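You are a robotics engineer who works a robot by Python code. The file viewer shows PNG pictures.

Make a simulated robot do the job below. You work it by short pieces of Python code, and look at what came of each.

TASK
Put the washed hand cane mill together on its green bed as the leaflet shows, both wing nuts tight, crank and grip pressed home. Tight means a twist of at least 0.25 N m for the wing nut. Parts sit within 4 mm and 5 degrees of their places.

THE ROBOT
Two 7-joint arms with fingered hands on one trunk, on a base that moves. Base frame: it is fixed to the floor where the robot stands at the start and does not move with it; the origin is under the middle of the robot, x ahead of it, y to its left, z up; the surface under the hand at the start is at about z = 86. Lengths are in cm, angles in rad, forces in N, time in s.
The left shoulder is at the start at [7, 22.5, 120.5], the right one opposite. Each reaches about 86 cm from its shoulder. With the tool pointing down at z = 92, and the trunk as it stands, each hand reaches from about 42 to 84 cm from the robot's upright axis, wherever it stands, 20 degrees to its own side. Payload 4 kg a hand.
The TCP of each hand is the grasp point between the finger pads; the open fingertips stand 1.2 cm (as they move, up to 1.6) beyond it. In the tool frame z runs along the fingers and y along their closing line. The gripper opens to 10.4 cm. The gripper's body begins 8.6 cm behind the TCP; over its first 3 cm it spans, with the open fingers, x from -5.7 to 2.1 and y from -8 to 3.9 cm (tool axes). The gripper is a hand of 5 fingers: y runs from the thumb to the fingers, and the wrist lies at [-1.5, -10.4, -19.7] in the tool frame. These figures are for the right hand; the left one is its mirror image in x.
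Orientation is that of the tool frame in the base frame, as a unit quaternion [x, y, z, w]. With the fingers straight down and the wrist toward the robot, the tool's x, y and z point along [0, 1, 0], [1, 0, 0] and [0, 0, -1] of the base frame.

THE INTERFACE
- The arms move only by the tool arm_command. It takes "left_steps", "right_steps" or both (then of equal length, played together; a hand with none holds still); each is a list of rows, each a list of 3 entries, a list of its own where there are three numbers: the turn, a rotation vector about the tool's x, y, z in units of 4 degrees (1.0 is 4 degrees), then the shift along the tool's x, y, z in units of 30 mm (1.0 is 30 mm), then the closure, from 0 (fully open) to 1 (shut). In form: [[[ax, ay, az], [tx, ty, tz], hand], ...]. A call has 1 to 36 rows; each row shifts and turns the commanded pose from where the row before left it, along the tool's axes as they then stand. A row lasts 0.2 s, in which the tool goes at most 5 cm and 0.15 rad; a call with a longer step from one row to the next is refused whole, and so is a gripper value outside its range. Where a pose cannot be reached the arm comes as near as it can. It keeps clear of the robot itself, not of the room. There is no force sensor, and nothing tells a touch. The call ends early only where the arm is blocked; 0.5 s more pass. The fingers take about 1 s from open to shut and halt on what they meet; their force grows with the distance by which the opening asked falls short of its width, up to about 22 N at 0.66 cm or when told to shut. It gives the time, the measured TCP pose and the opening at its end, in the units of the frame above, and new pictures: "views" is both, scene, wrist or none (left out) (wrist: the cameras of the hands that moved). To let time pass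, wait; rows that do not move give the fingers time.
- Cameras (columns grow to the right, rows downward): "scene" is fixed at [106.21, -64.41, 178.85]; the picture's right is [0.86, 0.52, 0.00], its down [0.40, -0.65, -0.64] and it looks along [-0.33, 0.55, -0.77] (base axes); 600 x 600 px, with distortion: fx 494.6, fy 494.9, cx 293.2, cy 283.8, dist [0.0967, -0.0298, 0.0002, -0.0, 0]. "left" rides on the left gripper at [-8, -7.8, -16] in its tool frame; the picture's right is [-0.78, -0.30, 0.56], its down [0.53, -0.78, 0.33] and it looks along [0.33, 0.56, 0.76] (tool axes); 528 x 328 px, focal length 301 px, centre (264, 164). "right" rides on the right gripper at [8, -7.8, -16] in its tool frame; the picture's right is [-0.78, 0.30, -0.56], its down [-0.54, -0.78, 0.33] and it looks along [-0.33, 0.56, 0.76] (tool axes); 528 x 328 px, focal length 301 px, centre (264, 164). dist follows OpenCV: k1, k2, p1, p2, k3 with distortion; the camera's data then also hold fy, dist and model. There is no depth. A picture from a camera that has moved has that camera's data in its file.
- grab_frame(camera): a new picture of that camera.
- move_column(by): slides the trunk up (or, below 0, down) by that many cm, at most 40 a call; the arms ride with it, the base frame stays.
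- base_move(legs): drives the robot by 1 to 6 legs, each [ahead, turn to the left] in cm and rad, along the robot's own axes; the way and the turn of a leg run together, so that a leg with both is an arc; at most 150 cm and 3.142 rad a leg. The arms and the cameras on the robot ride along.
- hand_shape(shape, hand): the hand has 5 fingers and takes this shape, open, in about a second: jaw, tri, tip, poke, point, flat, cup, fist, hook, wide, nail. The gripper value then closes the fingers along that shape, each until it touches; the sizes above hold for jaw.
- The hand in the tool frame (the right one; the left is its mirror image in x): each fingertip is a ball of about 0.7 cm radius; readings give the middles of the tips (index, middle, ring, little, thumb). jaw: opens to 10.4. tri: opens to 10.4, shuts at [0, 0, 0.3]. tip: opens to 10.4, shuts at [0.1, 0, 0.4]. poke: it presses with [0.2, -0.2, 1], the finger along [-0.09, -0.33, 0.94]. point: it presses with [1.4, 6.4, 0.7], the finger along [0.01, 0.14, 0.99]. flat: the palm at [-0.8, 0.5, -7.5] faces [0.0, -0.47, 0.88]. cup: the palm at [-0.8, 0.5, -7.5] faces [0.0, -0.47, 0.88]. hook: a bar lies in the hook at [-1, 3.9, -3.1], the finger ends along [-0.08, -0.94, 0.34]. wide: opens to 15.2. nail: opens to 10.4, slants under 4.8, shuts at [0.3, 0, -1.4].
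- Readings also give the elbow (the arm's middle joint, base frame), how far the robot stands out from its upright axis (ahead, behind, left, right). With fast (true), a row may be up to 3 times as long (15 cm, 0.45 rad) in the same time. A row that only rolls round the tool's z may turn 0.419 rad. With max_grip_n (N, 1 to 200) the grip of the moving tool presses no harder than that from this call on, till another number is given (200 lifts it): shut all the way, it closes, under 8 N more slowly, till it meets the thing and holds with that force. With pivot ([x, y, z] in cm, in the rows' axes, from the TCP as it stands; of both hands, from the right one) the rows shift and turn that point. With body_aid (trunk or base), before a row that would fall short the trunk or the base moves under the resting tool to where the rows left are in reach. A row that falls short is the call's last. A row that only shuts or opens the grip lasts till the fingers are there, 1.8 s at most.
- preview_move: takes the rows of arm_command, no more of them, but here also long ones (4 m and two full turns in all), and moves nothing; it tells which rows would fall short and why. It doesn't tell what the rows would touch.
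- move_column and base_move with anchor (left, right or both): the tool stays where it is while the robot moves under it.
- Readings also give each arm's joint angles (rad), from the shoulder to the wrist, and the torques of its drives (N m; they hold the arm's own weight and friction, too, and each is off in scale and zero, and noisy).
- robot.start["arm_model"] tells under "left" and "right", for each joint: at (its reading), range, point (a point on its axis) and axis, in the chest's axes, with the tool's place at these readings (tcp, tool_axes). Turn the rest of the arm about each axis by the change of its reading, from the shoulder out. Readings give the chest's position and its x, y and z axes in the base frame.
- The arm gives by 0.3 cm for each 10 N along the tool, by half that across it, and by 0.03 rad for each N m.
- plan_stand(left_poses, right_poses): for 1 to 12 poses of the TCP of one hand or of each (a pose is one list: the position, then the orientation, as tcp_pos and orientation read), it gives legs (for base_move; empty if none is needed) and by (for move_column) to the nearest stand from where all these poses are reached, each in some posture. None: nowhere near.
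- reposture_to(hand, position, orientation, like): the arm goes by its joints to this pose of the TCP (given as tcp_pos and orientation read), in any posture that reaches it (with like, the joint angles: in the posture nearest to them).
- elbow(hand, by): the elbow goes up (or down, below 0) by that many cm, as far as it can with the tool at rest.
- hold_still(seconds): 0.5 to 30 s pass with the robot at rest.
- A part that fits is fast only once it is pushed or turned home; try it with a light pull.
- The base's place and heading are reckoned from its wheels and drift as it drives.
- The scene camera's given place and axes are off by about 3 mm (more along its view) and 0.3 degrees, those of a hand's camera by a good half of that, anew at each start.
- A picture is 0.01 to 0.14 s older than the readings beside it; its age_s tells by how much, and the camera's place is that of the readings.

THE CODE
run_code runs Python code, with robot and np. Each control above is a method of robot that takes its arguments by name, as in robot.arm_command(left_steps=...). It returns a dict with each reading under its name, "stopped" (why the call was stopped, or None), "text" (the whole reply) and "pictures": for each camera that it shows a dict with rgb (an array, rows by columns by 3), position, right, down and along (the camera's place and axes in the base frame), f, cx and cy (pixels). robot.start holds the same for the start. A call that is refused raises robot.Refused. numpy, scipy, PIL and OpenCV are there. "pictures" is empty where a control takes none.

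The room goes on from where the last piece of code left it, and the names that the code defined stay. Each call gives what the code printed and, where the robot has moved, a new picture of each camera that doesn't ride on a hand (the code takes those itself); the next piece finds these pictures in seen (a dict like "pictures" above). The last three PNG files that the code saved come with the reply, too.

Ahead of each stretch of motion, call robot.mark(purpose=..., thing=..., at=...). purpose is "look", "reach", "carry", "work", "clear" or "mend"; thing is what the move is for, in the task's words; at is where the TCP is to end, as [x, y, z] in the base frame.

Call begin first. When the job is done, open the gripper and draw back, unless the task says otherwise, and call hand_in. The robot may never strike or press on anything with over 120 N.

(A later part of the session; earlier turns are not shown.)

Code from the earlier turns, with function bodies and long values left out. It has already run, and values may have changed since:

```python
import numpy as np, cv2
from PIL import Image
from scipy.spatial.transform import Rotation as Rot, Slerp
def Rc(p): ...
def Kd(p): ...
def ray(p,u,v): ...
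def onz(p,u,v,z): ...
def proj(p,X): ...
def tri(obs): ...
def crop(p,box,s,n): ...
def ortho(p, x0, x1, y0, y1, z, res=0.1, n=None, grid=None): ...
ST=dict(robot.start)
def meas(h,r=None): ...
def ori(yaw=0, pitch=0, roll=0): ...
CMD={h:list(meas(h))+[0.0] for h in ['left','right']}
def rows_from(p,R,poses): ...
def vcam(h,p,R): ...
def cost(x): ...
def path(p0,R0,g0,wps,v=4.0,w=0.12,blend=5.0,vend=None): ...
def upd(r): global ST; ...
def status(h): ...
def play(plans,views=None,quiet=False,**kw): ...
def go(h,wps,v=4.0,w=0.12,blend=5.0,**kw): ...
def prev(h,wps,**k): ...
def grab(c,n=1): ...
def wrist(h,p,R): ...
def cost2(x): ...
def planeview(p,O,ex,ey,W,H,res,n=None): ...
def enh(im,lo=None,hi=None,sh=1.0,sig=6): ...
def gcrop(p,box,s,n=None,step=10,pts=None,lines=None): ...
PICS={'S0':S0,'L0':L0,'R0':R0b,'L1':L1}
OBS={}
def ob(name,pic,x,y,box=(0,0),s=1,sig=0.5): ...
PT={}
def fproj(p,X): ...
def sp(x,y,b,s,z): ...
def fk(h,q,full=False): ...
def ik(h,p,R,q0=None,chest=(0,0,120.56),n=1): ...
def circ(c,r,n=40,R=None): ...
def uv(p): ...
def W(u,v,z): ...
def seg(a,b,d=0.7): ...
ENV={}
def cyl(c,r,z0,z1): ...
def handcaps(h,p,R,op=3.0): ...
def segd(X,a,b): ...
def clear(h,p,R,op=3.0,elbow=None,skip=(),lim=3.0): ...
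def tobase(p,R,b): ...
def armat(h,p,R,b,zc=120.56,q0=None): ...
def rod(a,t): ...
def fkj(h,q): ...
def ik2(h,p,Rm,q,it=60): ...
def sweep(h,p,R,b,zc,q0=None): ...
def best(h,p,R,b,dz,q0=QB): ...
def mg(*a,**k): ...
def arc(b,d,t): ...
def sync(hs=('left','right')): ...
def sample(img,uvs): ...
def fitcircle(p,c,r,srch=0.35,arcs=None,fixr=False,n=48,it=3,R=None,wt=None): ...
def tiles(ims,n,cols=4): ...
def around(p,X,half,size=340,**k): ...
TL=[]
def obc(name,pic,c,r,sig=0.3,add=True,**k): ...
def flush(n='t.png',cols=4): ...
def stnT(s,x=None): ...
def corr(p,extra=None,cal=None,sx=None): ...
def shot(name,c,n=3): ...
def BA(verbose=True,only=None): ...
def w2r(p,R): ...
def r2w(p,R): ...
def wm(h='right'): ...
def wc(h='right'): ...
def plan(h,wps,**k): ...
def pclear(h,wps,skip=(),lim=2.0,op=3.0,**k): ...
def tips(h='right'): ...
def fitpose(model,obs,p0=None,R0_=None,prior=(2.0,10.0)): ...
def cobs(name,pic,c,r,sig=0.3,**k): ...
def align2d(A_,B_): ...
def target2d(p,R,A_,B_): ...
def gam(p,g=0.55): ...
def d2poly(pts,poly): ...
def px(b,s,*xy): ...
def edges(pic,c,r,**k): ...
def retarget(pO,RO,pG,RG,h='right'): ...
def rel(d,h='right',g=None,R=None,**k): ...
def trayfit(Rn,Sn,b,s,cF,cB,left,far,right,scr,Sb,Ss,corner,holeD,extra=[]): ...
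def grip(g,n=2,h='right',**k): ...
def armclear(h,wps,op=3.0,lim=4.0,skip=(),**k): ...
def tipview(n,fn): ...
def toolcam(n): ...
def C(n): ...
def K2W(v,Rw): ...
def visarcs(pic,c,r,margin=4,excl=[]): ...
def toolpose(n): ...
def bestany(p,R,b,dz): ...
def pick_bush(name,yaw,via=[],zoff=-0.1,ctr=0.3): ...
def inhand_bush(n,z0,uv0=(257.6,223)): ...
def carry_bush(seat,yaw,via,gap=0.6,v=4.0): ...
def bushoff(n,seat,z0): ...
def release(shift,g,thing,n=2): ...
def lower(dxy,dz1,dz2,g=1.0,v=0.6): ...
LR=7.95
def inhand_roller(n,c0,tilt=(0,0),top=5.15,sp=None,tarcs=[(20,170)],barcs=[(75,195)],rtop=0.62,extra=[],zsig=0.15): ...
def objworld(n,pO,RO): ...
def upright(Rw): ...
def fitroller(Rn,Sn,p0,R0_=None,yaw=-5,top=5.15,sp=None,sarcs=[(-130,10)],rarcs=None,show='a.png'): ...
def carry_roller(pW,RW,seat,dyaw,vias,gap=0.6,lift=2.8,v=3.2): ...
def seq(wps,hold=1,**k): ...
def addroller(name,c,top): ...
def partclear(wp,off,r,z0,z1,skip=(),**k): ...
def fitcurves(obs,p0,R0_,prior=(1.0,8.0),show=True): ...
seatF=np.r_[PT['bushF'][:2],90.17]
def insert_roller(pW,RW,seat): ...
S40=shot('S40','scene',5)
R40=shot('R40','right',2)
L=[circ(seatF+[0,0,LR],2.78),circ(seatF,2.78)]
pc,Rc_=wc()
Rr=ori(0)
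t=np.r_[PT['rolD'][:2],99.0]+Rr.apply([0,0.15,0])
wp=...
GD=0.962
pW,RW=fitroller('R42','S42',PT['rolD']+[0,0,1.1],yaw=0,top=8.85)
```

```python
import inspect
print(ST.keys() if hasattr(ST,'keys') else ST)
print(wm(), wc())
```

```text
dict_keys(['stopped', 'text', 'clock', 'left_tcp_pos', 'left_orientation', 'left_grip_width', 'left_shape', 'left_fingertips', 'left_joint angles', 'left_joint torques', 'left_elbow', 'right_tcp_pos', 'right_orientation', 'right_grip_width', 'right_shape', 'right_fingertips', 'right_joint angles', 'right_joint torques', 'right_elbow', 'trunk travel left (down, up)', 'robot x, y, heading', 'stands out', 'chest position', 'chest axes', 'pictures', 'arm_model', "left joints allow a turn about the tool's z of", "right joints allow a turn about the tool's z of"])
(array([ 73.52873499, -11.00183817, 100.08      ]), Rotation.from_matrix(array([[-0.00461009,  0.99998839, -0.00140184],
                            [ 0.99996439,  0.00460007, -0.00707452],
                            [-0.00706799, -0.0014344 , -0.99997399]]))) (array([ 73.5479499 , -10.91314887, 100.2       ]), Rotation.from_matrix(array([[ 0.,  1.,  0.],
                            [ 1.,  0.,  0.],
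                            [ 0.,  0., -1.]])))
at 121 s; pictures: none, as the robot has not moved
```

```python
shot('R43','right'); shot('S43','scene')
print(ST['right_fingertips'],ST['right_grip_width'],ST['right_joint torques'])
c=np.array([73.42,-10.9,96.1])
Image.fromarray(np.hstack([gcrop(gam(C('R43'),0.7),(0,0,528,328),2,step=50,lines=[circ(c,2.78),circ(c+[0,0,1.2],2.78)])])).save('a.png')
Image.fromarray(around(gam(C('S43'),0.7),c,12,lines=[circ(c,2.78),circ(c-[0,0,LR],2.78)])).save('b.png')
Image.fromarray(C('S43')['rgb']).resize((1200,1200),Image.BICUBIC).save('c.png')
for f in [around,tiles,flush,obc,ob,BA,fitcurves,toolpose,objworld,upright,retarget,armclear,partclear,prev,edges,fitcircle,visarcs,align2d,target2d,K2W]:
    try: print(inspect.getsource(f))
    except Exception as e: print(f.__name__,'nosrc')
```

```text
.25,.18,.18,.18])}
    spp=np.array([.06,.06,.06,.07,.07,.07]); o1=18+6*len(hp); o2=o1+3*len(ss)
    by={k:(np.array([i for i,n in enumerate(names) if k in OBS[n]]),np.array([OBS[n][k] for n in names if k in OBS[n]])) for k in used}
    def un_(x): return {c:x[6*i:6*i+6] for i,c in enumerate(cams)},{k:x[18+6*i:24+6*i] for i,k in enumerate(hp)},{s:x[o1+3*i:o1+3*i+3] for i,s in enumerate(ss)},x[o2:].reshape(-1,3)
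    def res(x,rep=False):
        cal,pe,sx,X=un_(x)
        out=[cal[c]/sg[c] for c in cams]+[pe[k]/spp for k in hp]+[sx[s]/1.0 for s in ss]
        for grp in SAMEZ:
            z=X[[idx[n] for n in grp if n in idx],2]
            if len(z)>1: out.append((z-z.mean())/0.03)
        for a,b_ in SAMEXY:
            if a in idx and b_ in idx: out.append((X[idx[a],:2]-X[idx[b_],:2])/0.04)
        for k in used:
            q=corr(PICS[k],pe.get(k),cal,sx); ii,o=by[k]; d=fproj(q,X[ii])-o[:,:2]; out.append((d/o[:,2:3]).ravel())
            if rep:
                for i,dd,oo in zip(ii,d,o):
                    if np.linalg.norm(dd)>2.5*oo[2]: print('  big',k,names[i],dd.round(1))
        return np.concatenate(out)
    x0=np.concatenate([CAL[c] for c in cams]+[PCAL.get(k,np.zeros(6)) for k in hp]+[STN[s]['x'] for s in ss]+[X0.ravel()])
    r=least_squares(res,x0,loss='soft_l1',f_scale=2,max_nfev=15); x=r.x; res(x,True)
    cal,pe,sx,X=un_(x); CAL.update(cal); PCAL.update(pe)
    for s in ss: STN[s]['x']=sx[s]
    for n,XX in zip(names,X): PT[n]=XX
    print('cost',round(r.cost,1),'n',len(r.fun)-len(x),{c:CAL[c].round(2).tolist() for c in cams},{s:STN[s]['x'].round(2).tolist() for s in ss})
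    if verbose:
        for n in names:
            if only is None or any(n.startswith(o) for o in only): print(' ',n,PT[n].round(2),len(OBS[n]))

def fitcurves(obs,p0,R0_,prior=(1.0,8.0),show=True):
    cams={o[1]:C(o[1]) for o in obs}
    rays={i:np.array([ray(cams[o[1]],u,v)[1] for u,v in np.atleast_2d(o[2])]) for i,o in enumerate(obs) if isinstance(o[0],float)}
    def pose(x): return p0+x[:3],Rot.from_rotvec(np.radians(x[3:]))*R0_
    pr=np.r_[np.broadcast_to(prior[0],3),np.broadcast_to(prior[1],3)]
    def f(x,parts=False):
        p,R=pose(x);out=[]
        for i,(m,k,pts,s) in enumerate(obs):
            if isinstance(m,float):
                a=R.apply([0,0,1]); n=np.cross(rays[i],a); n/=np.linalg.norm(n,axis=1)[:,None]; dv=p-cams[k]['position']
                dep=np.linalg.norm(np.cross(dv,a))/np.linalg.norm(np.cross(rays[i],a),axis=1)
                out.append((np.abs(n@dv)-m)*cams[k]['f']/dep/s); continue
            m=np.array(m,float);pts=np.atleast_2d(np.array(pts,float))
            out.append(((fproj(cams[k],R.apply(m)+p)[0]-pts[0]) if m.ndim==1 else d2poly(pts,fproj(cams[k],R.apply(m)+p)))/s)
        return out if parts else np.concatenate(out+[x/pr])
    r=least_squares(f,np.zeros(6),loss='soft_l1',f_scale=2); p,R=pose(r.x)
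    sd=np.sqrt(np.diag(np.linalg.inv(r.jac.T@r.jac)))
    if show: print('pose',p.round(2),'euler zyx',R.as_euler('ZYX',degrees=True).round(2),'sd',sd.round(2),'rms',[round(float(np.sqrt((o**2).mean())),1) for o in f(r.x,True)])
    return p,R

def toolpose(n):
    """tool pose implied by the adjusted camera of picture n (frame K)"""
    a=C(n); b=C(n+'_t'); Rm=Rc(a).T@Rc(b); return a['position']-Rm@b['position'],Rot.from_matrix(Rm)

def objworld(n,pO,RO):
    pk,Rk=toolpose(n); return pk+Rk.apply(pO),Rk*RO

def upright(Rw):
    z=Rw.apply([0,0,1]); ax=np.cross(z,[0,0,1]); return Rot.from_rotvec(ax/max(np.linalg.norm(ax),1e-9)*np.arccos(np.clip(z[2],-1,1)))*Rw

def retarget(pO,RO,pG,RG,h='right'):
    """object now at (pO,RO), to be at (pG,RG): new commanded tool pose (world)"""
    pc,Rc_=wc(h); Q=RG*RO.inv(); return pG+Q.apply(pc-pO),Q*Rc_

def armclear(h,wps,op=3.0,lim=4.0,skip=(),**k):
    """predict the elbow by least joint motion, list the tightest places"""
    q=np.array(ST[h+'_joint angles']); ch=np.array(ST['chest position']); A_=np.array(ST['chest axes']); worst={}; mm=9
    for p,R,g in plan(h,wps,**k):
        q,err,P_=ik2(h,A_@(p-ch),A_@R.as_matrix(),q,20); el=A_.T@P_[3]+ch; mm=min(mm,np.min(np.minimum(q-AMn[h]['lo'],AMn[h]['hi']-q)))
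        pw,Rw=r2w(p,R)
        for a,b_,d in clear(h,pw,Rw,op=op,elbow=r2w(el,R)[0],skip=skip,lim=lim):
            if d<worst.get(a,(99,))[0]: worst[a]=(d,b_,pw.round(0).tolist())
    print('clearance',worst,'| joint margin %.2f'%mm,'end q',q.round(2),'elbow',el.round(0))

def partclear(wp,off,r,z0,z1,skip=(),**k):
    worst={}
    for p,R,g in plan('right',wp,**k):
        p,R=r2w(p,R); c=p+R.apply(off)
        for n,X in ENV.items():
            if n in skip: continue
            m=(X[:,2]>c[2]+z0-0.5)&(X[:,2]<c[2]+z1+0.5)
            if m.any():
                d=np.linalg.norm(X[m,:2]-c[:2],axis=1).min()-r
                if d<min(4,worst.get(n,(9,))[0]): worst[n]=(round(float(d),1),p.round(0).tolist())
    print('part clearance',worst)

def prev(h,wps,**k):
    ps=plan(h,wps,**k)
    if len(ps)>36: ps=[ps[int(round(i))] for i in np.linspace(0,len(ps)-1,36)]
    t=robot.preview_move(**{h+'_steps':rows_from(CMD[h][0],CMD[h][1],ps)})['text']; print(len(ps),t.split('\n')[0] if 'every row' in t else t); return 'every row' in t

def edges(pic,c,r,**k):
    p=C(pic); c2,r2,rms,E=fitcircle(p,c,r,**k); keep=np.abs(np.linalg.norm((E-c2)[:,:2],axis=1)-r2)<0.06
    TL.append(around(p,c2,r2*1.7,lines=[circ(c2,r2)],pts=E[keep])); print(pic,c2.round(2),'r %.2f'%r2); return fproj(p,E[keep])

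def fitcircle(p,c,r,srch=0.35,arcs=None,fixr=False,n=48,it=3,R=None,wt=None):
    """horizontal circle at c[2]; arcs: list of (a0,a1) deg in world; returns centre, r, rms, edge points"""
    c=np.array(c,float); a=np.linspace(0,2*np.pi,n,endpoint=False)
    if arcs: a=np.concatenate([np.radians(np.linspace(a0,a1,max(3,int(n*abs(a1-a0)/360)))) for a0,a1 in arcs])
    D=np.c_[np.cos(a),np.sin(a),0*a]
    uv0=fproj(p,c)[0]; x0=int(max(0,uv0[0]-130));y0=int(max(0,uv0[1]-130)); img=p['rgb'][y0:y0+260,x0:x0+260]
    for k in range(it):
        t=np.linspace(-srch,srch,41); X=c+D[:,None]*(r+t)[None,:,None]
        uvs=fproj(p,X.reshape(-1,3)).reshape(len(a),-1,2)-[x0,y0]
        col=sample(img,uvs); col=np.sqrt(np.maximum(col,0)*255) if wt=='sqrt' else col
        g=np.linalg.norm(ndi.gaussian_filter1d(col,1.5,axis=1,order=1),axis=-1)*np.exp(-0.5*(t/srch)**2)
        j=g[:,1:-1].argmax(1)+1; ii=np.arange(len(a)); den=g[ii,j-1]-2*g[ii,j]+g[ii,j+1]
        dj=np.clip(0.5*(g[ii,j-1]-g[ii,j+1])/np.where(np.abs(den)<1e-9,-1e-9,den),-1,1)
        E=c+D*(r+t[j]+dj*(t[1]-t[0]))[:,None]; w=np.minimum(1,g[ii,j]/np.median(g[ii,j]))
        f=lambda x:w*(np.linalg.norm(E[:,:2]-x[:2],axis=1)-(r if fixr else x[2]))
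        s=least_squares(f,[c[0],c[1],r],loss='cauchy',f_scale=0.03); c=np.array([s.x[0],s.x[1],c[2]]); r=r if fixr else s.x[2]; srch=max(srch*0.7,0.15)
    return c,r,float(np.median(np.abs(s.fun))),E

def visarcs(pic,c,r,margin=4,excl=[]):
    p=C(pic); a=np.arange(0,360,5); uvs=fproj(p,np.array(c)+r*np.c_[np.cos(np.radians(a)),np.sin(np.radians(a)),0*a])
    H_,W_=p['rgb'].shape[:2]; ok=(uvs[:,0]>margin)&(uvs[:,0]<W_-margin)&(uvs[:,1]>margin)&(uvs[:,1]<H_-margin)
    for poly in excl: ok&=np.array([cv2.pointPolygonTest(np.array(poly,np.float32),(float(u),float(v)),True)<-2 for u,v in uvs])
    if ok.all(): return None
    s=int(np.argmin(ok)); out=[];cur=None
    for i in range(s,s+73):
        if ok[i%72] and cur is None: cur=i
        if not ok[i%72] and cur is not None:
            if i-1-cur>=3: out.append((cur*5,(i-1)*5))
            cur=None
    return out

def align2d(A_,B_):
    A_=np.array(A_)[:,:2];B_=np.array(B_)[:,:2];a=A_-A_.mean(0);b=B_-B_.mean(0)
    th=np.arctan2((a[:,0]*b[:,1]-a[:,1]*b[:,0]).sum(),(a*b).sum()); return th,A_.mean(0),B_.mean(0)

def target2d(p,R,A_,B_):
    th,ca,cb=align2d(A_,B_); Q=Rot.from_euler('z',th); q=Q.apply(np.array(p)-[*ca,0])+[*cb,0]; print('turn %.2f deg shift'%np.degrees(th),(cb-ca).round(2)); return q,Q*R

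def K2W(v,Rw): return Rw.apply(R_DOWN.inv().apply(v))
at 121 s; pictures: a.png, b.png, c.png
```

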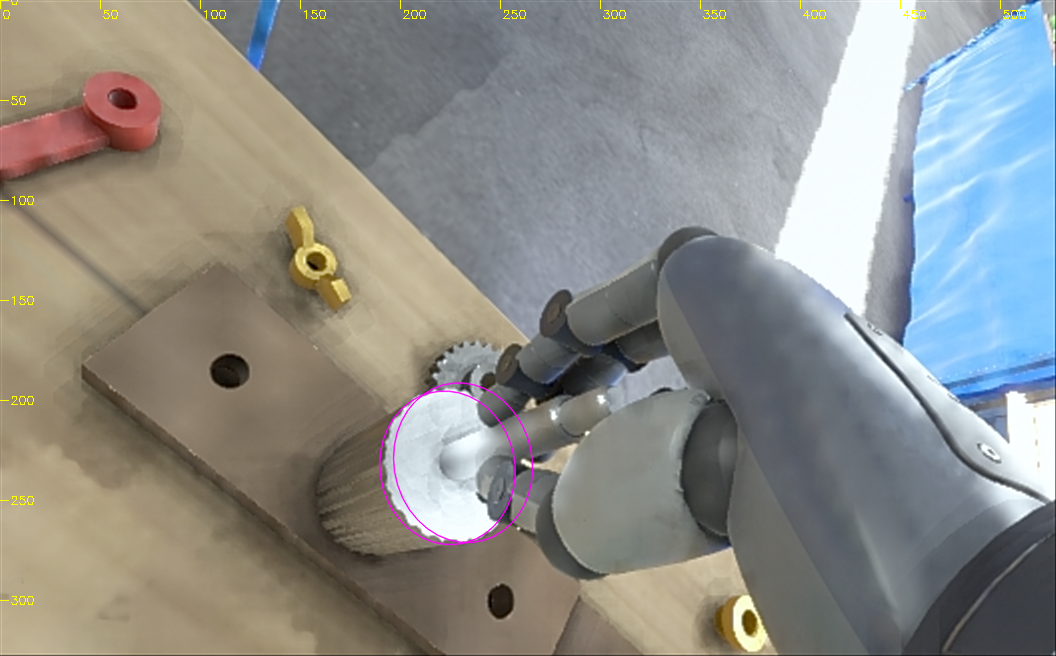

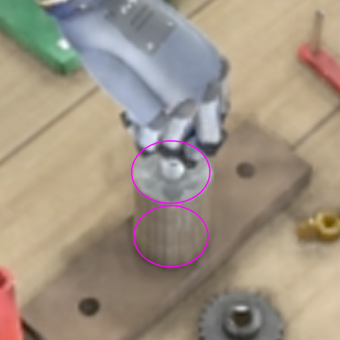

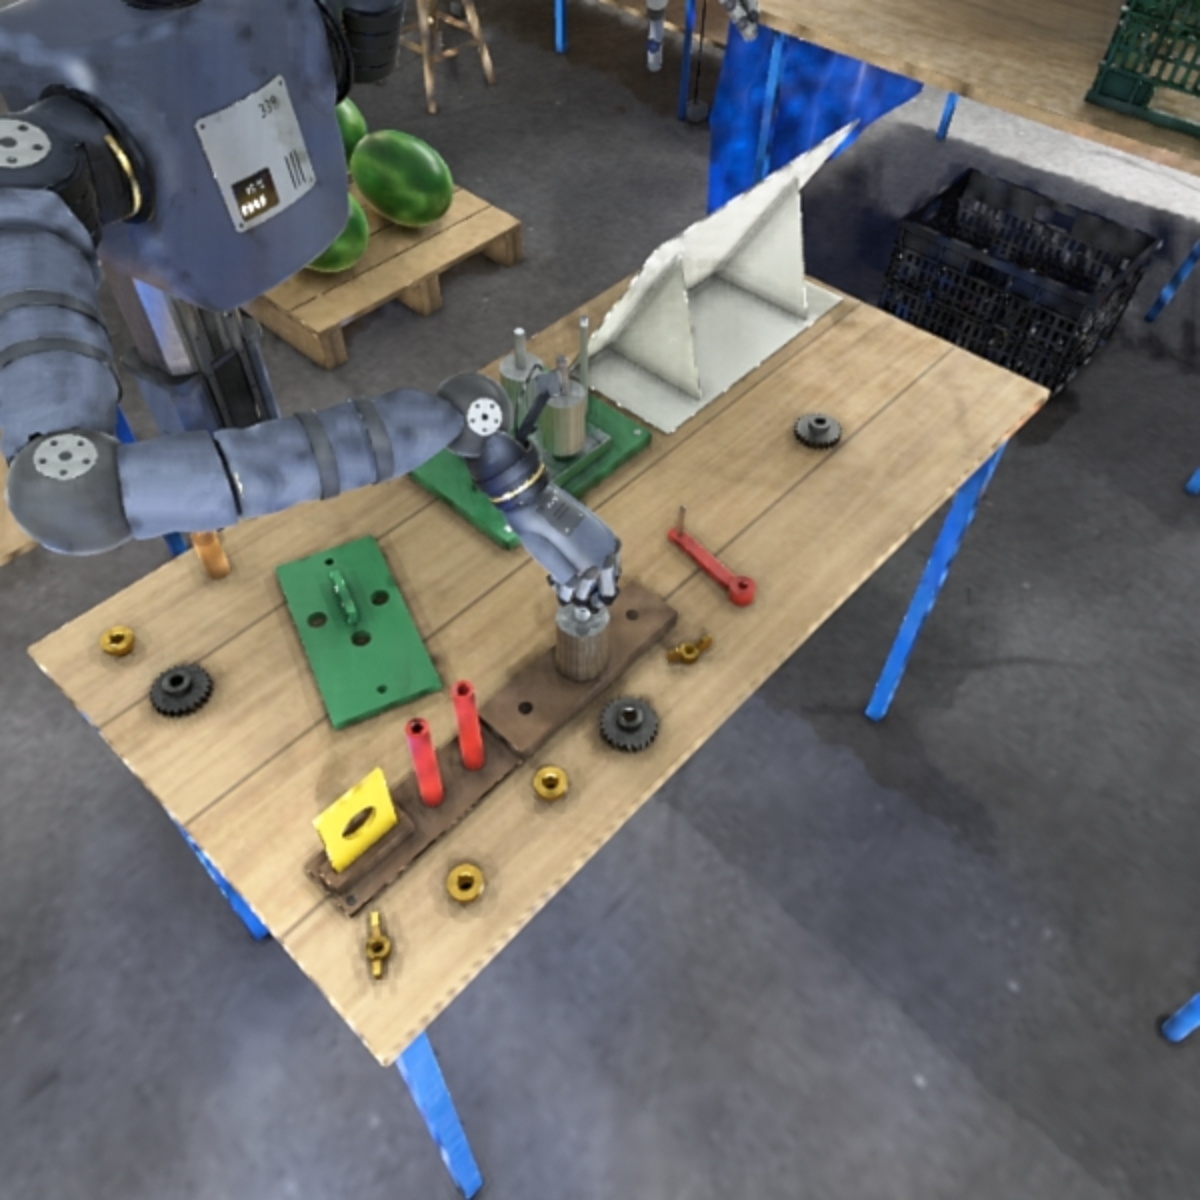

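```python
print(ST['right_fingertips'],ST['right_grip_width'],ST['right_joint torques'])
for k in sorted([k for k in PICS if k[0]=='R' and k[1:].isdigit()],key=lambda s:int(s[1:]))[-20:]:
    p=PICS[k]; print(k,np.round(p['tcp'][0],1),round(p['cmd'][2],3),p['tips'].round(2).tolist())
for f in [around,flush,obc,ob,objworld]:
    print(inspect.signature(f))
Image.fromarray(gcrop(gam(C('R43'),0.7),(190,160,330,290),7,step=10)).save('a.png')
```

```text
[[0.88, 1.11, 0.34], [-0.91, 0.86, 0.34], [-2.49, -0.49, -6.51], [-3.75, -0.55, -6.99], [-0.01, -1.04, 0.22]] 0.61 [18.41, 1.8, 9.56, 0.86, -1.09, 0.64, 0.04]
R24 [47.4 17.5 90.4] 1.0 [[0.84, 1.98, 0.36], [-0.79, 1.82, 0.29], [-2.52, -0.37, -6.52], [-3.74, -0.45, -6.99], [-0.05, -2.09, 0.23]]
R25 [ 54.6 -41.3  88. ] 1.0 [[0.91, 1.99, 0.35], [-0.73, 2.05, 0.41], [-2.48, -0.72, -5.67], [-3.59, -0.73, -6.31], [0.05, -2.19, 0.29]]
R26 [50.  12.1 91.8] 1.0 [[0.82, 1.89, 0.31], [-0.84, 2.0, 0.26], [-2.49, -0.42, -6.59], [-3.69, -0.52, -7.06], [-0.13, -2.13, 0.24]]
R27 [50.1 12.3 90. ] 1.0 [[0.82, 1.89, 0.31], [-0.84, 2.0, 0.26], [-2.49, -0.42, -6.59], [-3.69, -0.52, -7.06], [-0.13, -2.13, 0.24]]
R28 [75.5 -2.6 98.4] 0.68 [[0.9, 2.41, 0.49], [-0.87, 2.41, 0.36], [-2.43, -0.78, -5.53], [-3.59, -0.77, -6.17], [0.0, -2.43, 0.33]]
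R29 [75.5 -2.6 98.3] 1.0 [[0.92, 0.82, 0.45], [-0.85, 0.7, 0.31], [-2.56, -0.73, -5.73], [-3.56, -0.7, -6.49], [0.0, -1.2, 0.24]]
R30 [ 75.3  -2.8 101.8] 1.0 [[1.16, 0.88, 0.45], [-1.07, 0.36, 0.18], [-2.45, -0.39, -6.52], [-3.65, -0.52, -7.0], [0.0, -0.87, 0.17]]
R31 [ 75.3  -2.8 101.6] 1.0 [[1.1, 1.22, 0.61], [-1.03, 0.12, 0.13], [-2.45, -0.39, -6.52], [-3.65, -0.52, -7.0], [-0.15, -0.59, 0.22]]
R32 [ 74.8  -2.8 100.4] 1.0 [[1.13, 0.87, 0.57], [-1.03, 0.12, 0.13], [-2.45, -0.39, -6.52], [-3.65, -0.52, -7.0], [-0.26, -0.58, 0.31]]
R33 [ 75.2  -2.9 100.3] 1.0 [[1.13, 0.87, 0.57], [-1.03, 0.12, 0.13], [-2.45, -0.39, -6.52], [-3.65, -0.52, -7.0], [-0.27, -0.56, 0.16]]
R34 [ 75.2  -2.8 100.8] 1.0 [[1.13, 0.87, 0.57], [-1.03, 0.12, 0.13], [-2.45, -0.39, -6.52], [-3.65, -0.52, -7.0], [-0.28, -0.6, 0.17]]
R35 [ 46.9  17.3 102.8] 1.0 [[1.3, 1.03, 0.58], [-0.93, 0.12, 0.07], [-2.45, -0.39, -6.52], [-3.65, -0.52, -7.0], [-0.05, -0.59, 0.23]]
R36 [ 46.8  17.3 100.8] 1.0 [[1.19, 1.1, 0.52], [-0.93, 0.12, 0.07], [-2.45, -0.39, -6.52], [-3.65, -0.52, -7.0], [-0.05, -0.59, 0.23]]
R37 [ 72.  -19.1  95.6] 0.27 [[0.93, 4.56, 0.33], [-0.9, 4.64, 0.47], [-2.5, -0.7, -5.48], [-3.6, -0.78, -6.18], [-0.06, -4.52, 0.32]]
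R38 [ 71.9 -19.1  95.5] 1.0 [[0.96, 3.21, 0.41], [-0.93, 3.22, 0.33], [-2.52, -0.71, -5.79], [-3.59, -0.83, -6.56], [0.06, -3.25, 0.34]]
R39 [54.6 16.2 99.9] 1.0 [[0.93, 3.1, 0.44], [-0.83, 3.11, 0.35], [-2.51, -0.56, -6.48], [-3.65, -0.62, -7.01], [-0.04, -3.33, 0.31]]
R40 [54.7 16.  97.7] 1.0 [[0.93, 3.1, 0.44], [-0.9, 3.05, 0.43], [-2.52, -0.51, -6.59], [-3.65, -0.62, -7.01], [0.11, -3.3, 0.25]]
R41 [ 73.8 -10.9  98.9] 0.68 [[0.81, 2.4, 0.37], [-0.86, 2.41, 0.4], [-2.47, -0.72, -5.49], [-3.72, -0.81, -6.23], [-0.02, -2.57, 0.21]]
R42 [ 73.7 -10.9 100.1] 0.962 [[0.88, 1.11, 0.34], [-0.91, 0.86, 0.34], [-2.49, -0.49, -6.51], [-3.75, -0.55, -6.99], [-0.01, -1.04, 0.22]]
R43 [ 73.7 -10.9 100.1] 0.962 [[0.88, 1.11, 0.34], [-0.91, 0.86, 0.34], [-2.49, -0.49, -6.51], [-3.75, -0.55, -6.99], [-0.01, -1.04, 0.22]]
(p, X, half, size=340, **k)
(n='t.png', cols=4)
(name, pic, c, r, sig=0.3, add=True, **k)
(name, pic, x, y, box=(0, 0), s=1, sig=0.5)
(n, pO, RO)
at 121 s; pictures: a.png
```

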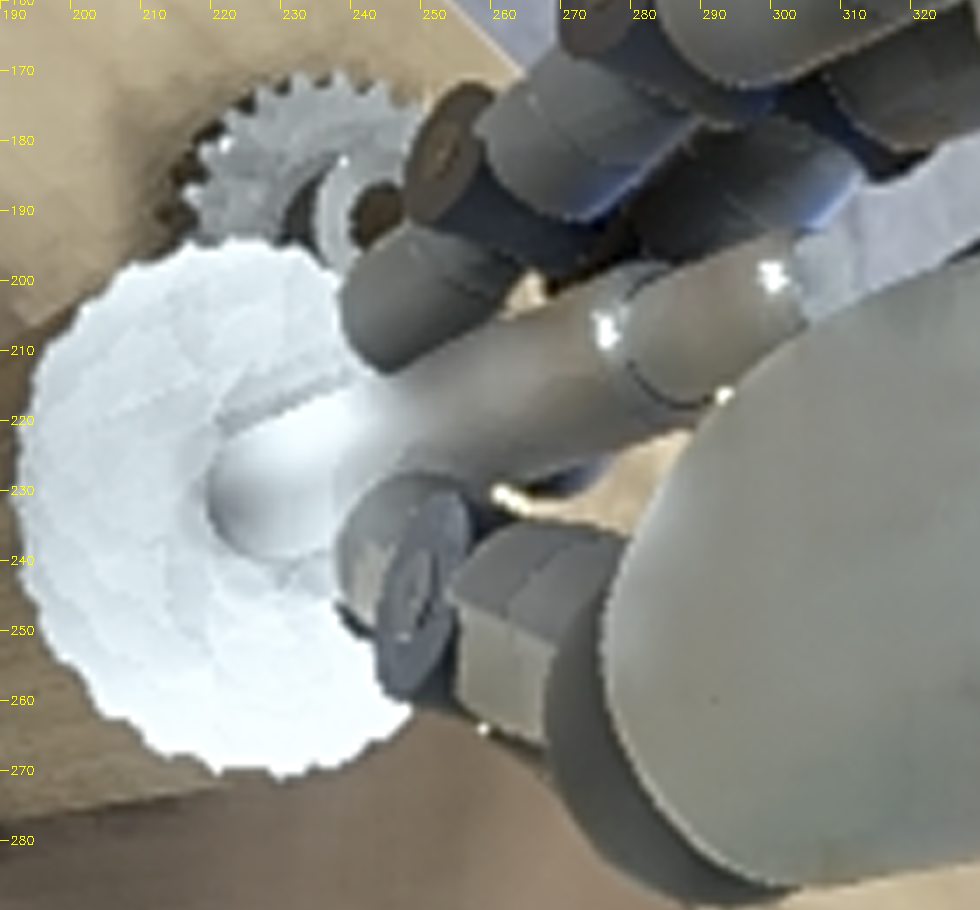

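```python
robot.mark(purpose='carry',thing='drive roller',at=[49.7,12.15,102.1])
t0=np.array(ST['right_joint torques'])
grip(1.0,1,max_grip_n=16); print(ST['right_fingertips'])
rel([0,0,2.9],v=1.0); print(ST['right_fingertips'],(np.array(ST['right_joint torques'])-t0).round(2))
shot('R44','right'); shot('S44','scene')
c=np.array([73.42,-10.9,96.1+2.9])
Image.fromarray(gcrop(gam(C('R44'),0.7),(130,150,330,300),5,step=10,lines=[circ(c,2.78),circ(c-[0,0,LR],2.78)])).save('a.png')
Image.fromarray(around(gam(C('S44'),0.7),c-[0,0,3],10,size=600,lines=[circ(c,2.78),circ(c-[0,0,LR],2.78)])).save('b.png')
```

```text
t=121.6 right tcp [ 73.73 -10.95 100.11] err [-0.01 -0.11 -0.09] rot err [-0.3 -0.   0.3] w 0.44
[[0.88, 1.11, 0.34], [-0.88, 0.71, 0.33], [-2.49, -0.49, -6.51], [-3.75, -0.55, -6.99], [-0.01, -1.04, 0.22]]
t=122.7 right tcp [ 73.76 -11.   103.1 ] err [ 0.02 -0.16 -0.  ] rot err [-0.4  0.1  0.3] w 0.45
[[0.84, 1.07, 0.33], [-0.96, 0.62, 0.37], [-2.49, -0.49, -6.51], [-3.75, -0.55, -6.99], [-0.01, -1.04, 0.22]] [ 0.62  0.12  0.63 -0.31 -0.03 -0.03 -0.05]
at 123 s; pictures: scene, a.png, b.png
```

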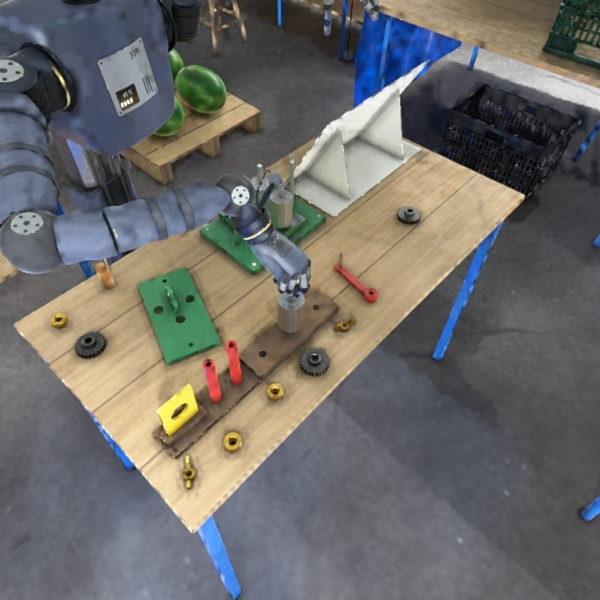

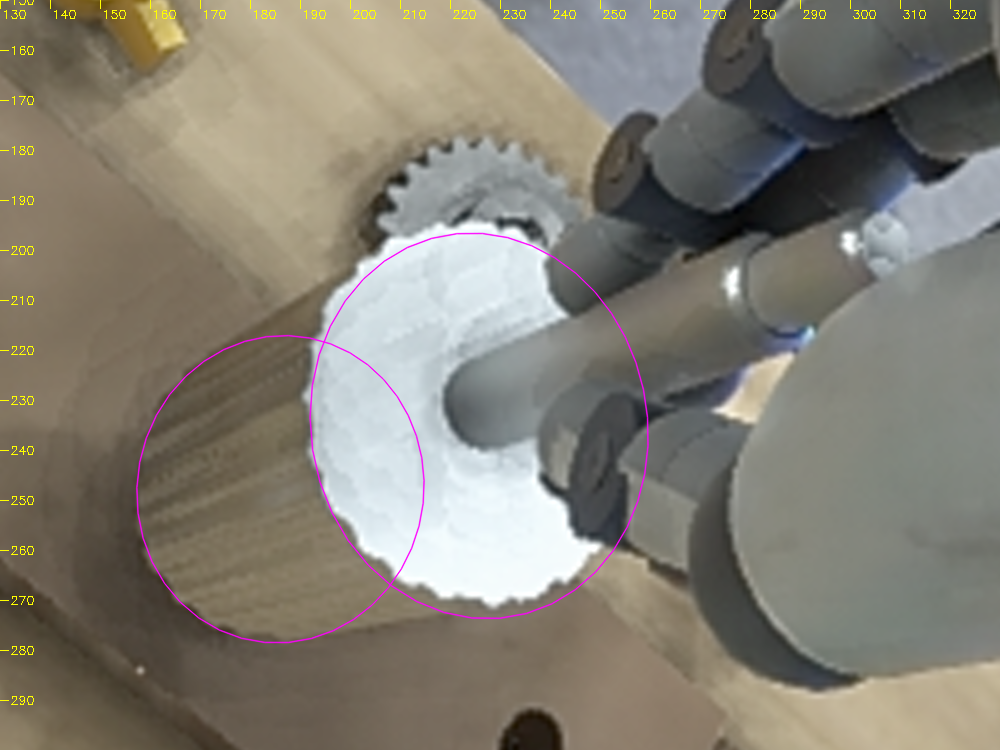

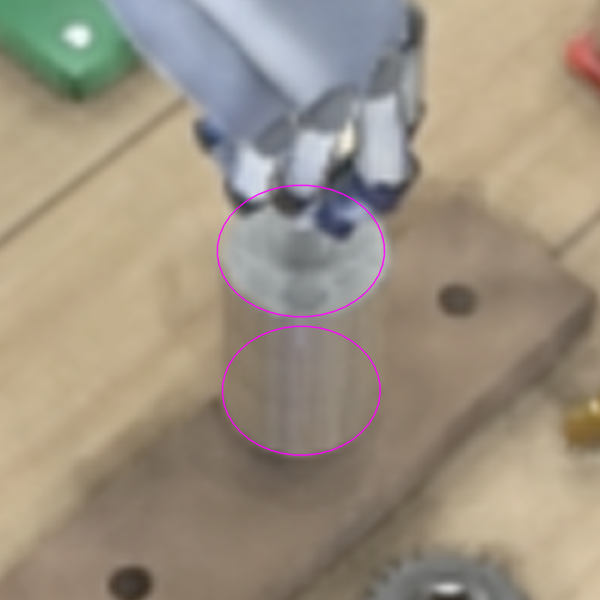

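```python
ENV.pop('rolD',None)
pW,RW=fitroller('R44','S44',[73.5,-10.85,99.0],yaw=0,top=8.85)
seatD=np.array([49.69,12.15,90.17])
Q=Rot.from_euler('z',-12.2,degrees=True)
def TR(u,v,z=0): return Q.apply([u,v,z])
wp,q,Rq=carry_roller(pW,RW,seatD+TR(0,-2),-6,[(seatD+TR(10,-5))[:2],(seatD+TR(3.5,-2.7))[:2]],gap=0.8,lift=1.6)
wp=wp[1:]
for w in wp: print(w[0].round(2))
armclear('right',wp,op=2,blend=3)
off=Rq.inv().apply((seatD+TR(0,-2)+[0,0,0.8+1.75+LR])-q)
partclear(wp,off,2.78,-LR,0,blend=3)
prev('right',wp,blend=3)
```

```text
R44 [ 73.54 -10.8   99.  ] r 2.78
R44 [ 73.46 -10.81  91.05] r 2.78
S44 [ 73.55 -10.84  99.  ] r 2.78
S44 [ 73.39 -10.91  91.05] r 2.78
pose [ 73.54 -10.81  98.95] euler zyx [-0.    0.71 -0.13] sd [0.03 0.02 0.06 0.33 0.31 0.01] rms [0.4, 0.3, 0.1, 0.3]
axis [0.012 0.002 1.   ] stub [ 73.42 -10.83  89.25]
[ 58.35   5.04 105.42]
[ 52.48   8.66 105.42]
[ 49.21  10.09 104.82]
clearance {} | joint margin -0.04 end q [ 1.3   0.06 -1.57  2.17  0.74 -2.05  2.  ] elbow [ 52. -18. 121.]
part clearance {'mF': (1.8, [51.0, 9.0, 105.0]), 'rodR': (2.7, [50.0, 10.0, 105.0]), 'mN': (2.1, [49.0, 10.0, 105.0])}
12 every row is in reach
at 123 s; pictures: scene, t.png
```

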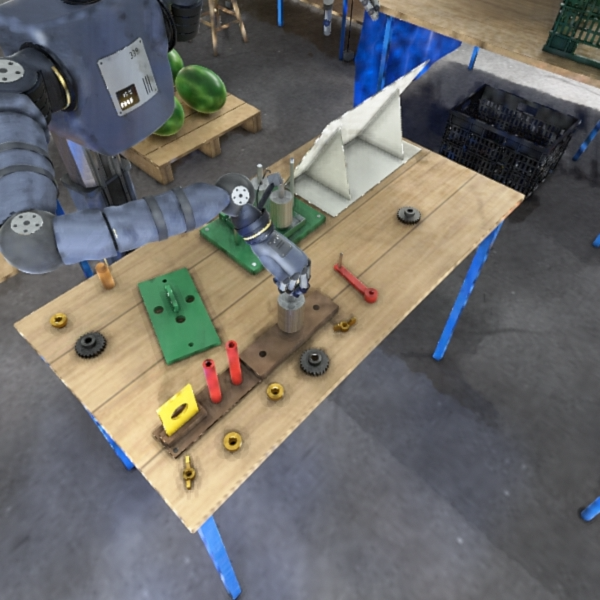

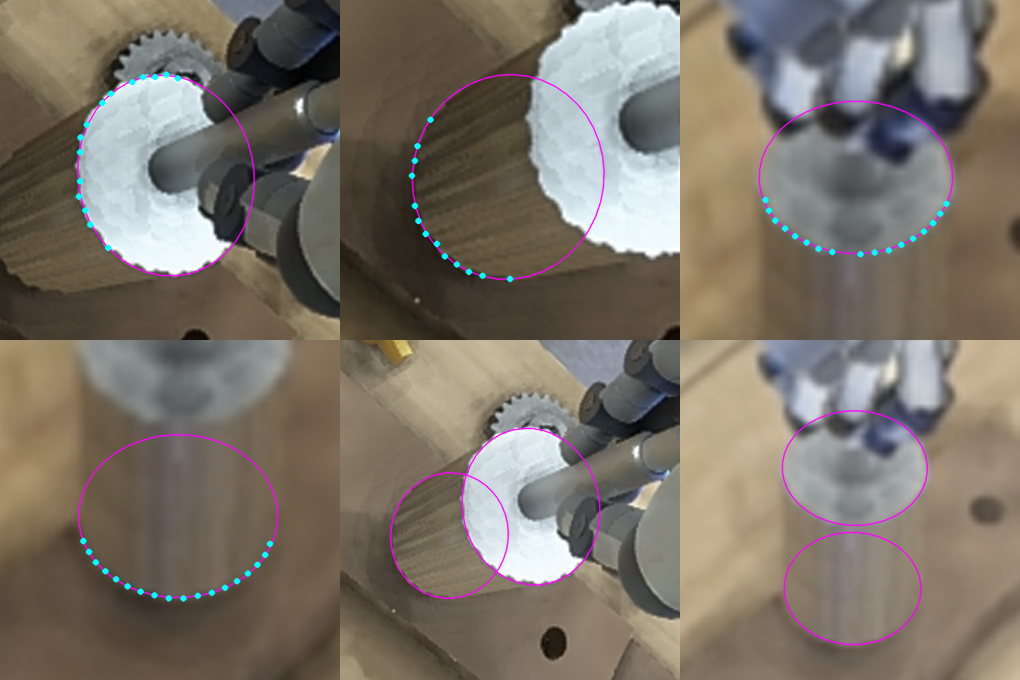

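```python
go('right',wp,v=3.2,blend=3); print(ST['right_fingertips'],ST['right_joint angles'])
shot('R45','right'); shot('S45','scene')
c=seatD+TR(0,-2)+[0,0,0.8+1.75+LR]
Image.fromarray(gcrop(gam(C('R45'),0.7),(0,0,528,328),2.4,step=20,lines=[circ(c,2.78),circ(c-[0,0,LR],2.78),circ(seatD,1.65)],pts=np.array([PT[k] for k in ['scrFL','scrFR','scrNL','rodL','mNt']]))).save('a.png')
Image.fromarray(around(gam(C('S45'),0.7),c-[0,0,3],12,size=700,lines=[circ(c,2.78),circ(c-[0,0,LR],2.78)])).save('b.png')
print({k:PT[k].round(2).tolist() for k in PT})
```

```text
t=125.9 right tcp [ 49.44  10.11 104.68] err [ 0.06 -0.02 -0.14] rot err [-0.  -0.  -0.1] w 0.08
[[0.82, 1.15, 0.45], [-0.82, 0.35, 0.3], [-2.49, -0.49, -6.51], [-3.75, -0.55, -6.99], [0.11, -0.77, 0.29]] [1.587, 0.031, -1.759, 2.166, 0.958, -1.819, 2.22]
{'trH_far': [82.2, 24.54, 86.09], 'trH_near': [74.95, 25.91, 86.1], 'trH_drv': [77.72, 20.65, 86.1], 'trC_fl': [86.83, 28.69, 87.85], 'trC_fr': [84.24, 14.64, 87.58], 'trC_nr': [69.53, 17.21, 87.85], 'trC_nl': [72.29, 31.32, 87.82], 'crank_hub': [84.05, 8.05, 87.85], 'crank_pin': [73.65, 12.15, 91.83], 'bossF': [54.34, 16.0, 89.21], 'bossD': [49.7, 12.18, 89.22], 'bossN': [47.07, 17.58, 89.22], 'scrFL': [60.61, 24.63, 87.98], 'rodL': [52.35, 24.41, 103.28], 'rodLb': [52.35, 24.42, 87.85], 'scrFR': [55.55, 1.12, 87.97], 'rolA': [75.17, -2.62, 96.1], 'rolAt': [75.17, -2.61, 101.25], 'rolD': [73.4, -10.91, 96.1], 'rolDt': [73.41, -10.87, 104.94], 'rolB': [71.61, -19.21, 96.11], 'rolBt': [71.65, -19.18, 101.29], 'sp1t': [70.01, -26.53, 99.91], 'bush5': [78.41, -25.04, 87.96], 'bush4': [77.14, -37.71, 87.96], 'sp2t': [68.84, -31.9, 99.91], 'bush3': [54.24, -41.24, 87.96], 'nut1': [73.64, -46.25, 87.06], 'rackscr': [67.99, -24.08, 86.66], 'yelL': [67.99, -36.32, 98.67], 'yelR':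 [66.32, -43.04, 98.37], 'tblFR': [79.64, -53.09, 85.36], 'gear2': [81.54, -14.39, 88.27], 'bush6': [71.74, 45.08, 87.97], 'bush1': [28.16, -34.7, 88.13], 'bush2': [47.6, -34.8, 87.96], 'tpR': [56.61, -24.73, 87.1], 'scrNL': [43.33, 28.39, 87.98], 'rodRb': [48.15, 4.71, 87.91], 'lfBack': [63.44, 28.29, 86.07], 'bushF': [54.33, 16.0, 90.14], 'bushN': [47.05, 17.59, 90.14], 'nut2': [82.78, -2.93, 87.16], 'bushD': [49.69, 12.19, 90.15], 'mNt': [47.13, 17.64, 103.44], 'gear3': [80.61, 38.87, 88.26]}
at 126 s; pictures: scene, a.png, b.png
```

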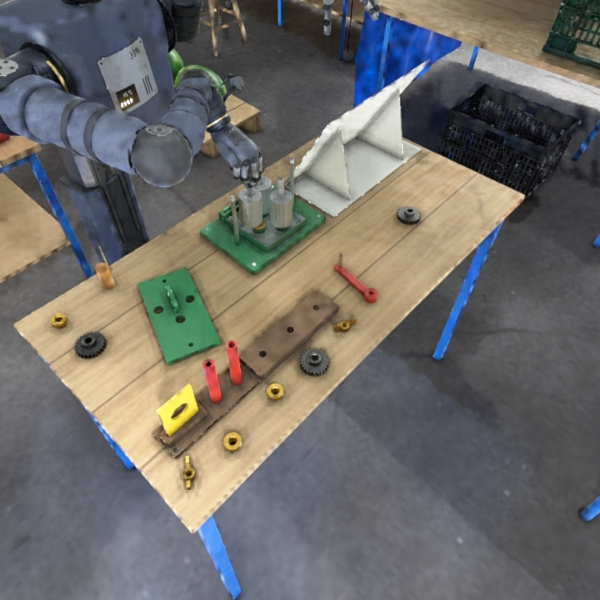

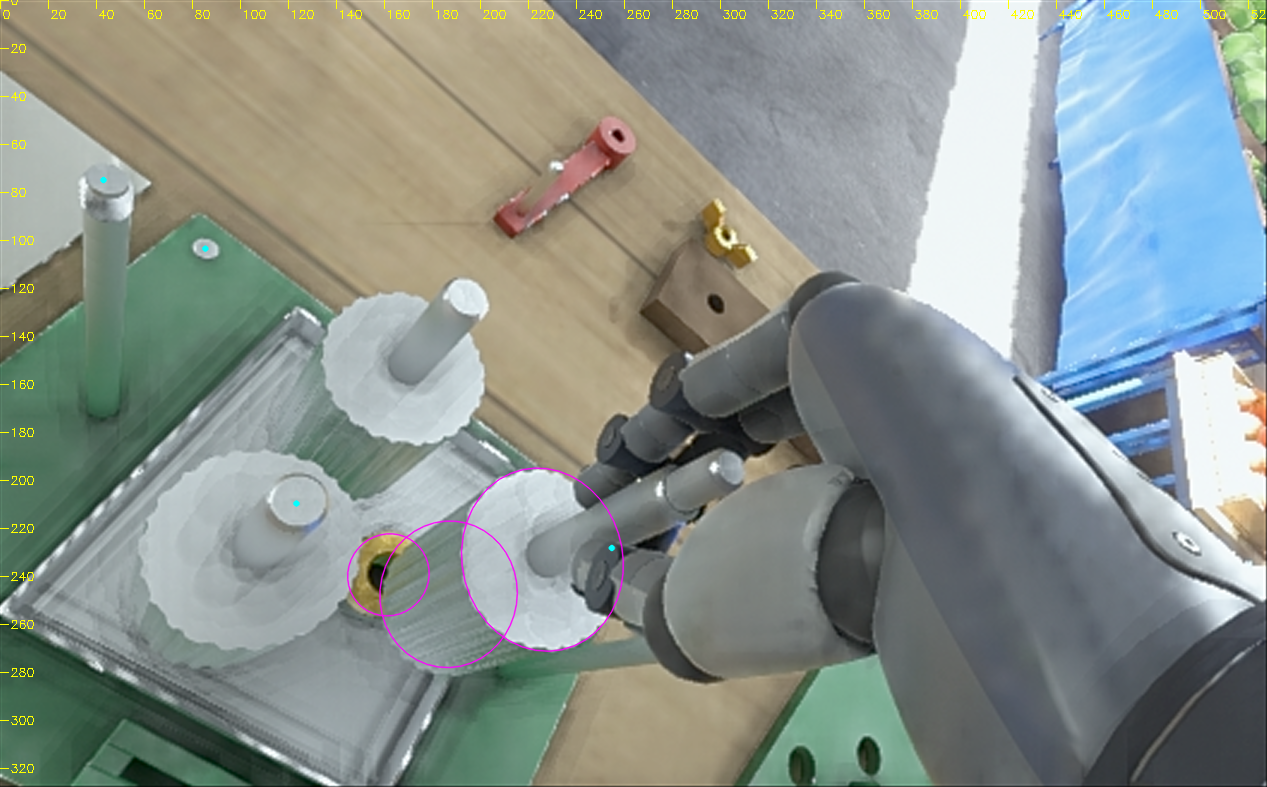

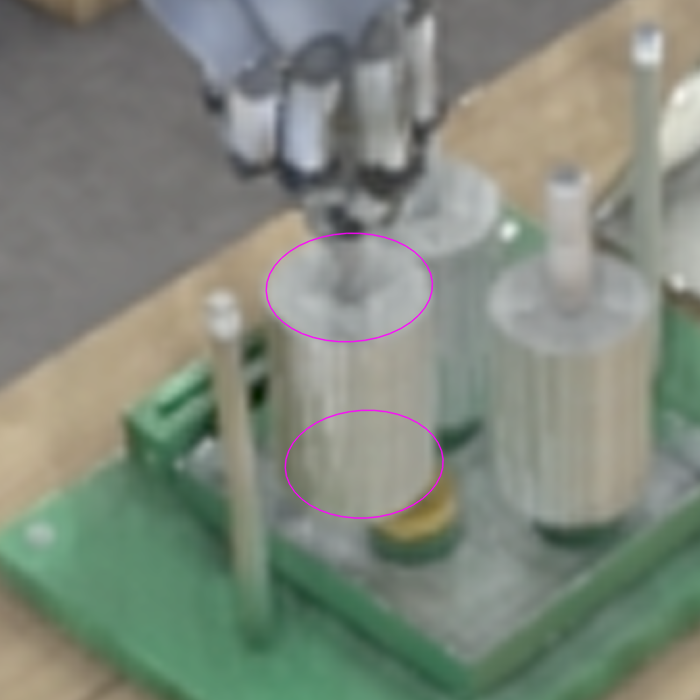

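```python
obc('scrFL','R45',PT['scrFL'],0.5,srch=0.15)
obc('crank_hub','R45',PT['crank_hub'],1.5,srch=0.25)
obc('mNt','R45',PT['mNt'],0.58,srch=0.1)
obc('rodL','R45',PT['rodL'],0.42,srch=0.1)
obc('bushD','R45',PT['bushD'],1.65,srch=0.15,arcs=[(70,200)],fixr=True)
flush(cols=5)
Image.fromarray(np.hstack([gcrop(gam(C('R45'),0.7),(270,170,330,220),10),gcrop(gam(C('R45'),0.7),(160,100,220,150),10)])).save('a.png')
Image.fromarray(gcrop(C('R45'),(130,180,270,295),8)).save('b.png')
```

```text
scrFL R45 [60.62 24.61 87.98] r 0.49 rms 0.006
crank_hub R45 [83.95  8.11 87.85] r 1.50 rms 0.012
mNt R45 [ 47.21  17.62 103.44] r 0.57 rms 0.005
rodL R45 [ 52.43  24.34 103.28] r 0.42 rms 0.015
bushD R45 [49.63 11.97 90.15] r 1.65 rms 0.031
at 126 s; pictures: t.png, a.png, b.png
```

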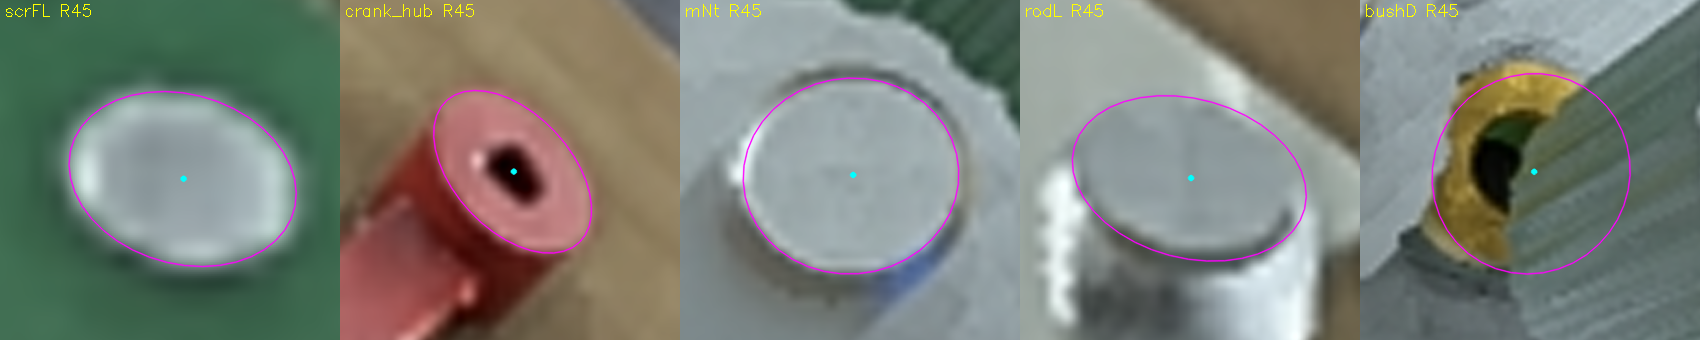

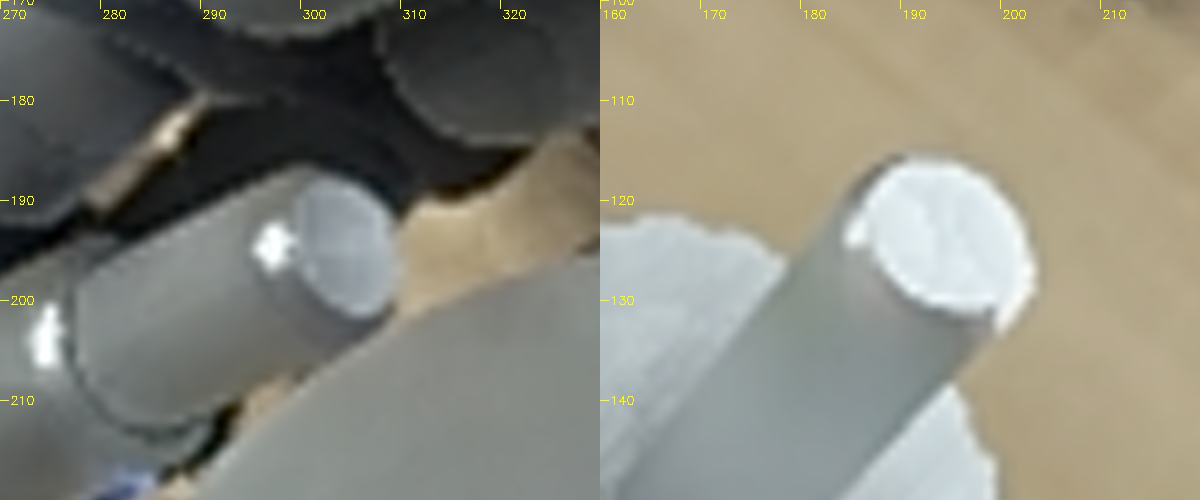

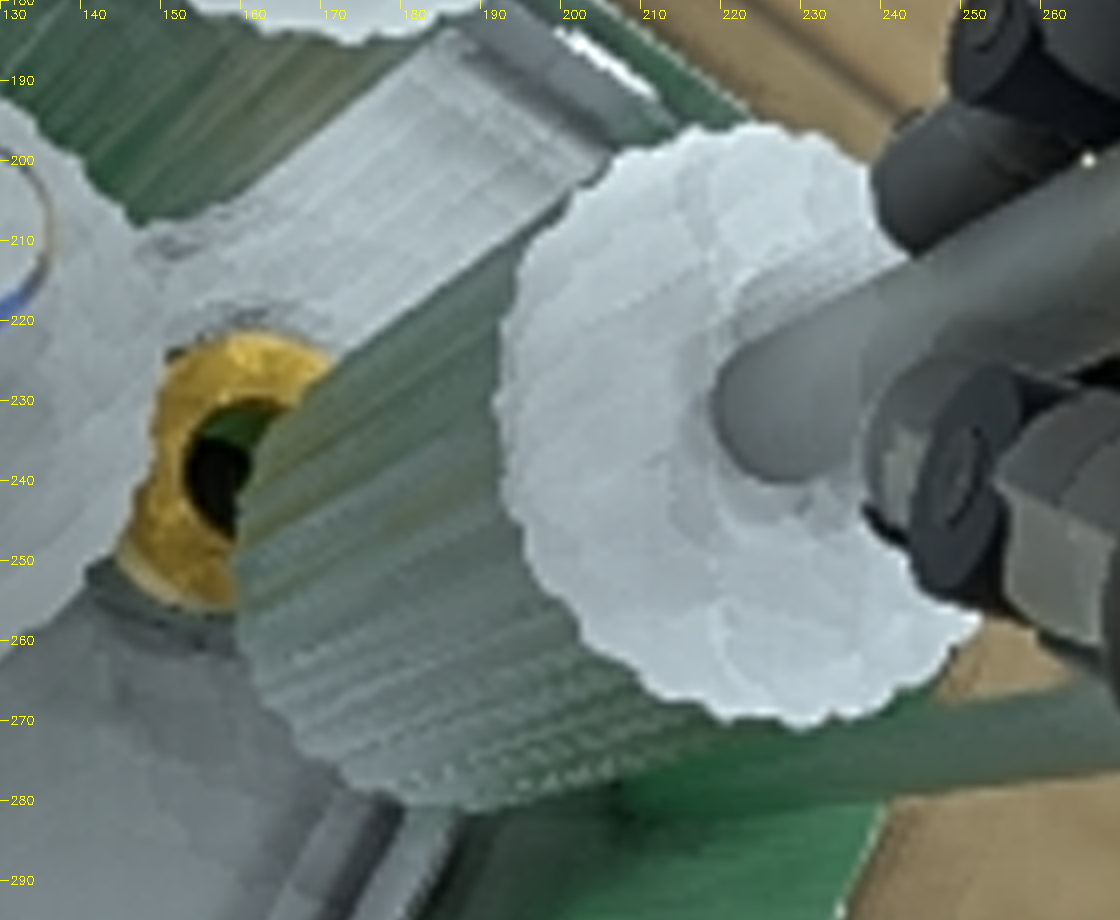

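```python
OBS['bushD'].pop('R45')
obc('bushD','R45',PT['bushD'],0.82,srch=0.15,arcs=[(-10,170)],sig=0.5)
ob('mFt','R45',194.6,123.5); PT['mFt']=onz(C('R45'),194.6,123.5,103.44); print(PT['mFt']); OBS.pop('mFt')
BA(only=['bushD','mNt','rodL','scrFL'])
flush()
pW,RW=fitroller('R45','S45',c+[0,0.0,0],yaw=-6,top=8.85,sp=(304.6,194.4),rarcs=[(85,200)])
```

```text
bushD R45 [49.73 12.21 90.15] r 0.86 rms 0.004
[ 54.34058697  15.98944094 103.44      ]
cost 46.2 n 217 {'scene': [0.04, 0.06, 0.86, 0.18, -0.1, 0.14], 'left': [0.01, 0.01, -0.05, 0.16, -0.15, -0.01], 'right': [-0.15, -0.21, -0.11, -0.06, -0.22, -0.2]} {'B': [-0.18, -0.12, -0.04], 'M': [-0.19, -0.02, -0.04]}
  scrFL [60.59 24.63 87.97] 11
  rodL [ 52.36  24.37 103.27] 5
  rodLb [52.36 24.38 87.87] 2
  bushD [49.68 12.18 90.13] 4
  mNt [ 47.13  17.62 103.45] 3
R45 [ 49.16  10.19 100.67] r 2.78
R45 [48.95 10.04 92.72] r 2.78
S45 [ 49.35  10.1  100.67] r 2.78
S45 [49.15  9.96 92.72] r 2.78
pose [ 49.22  10.17 100.55] euler zyx [-0.02  1.99 -1.23] sd [0.02 0.02 0.05 0.21 0.2  0.01] rms [0.5, 0.3, 0.1, 0.2, 0.3]
axis [0.035 0.021 0.999] stub [48.89  9.97 90.86]
at 126 s; pictures: t.png
```

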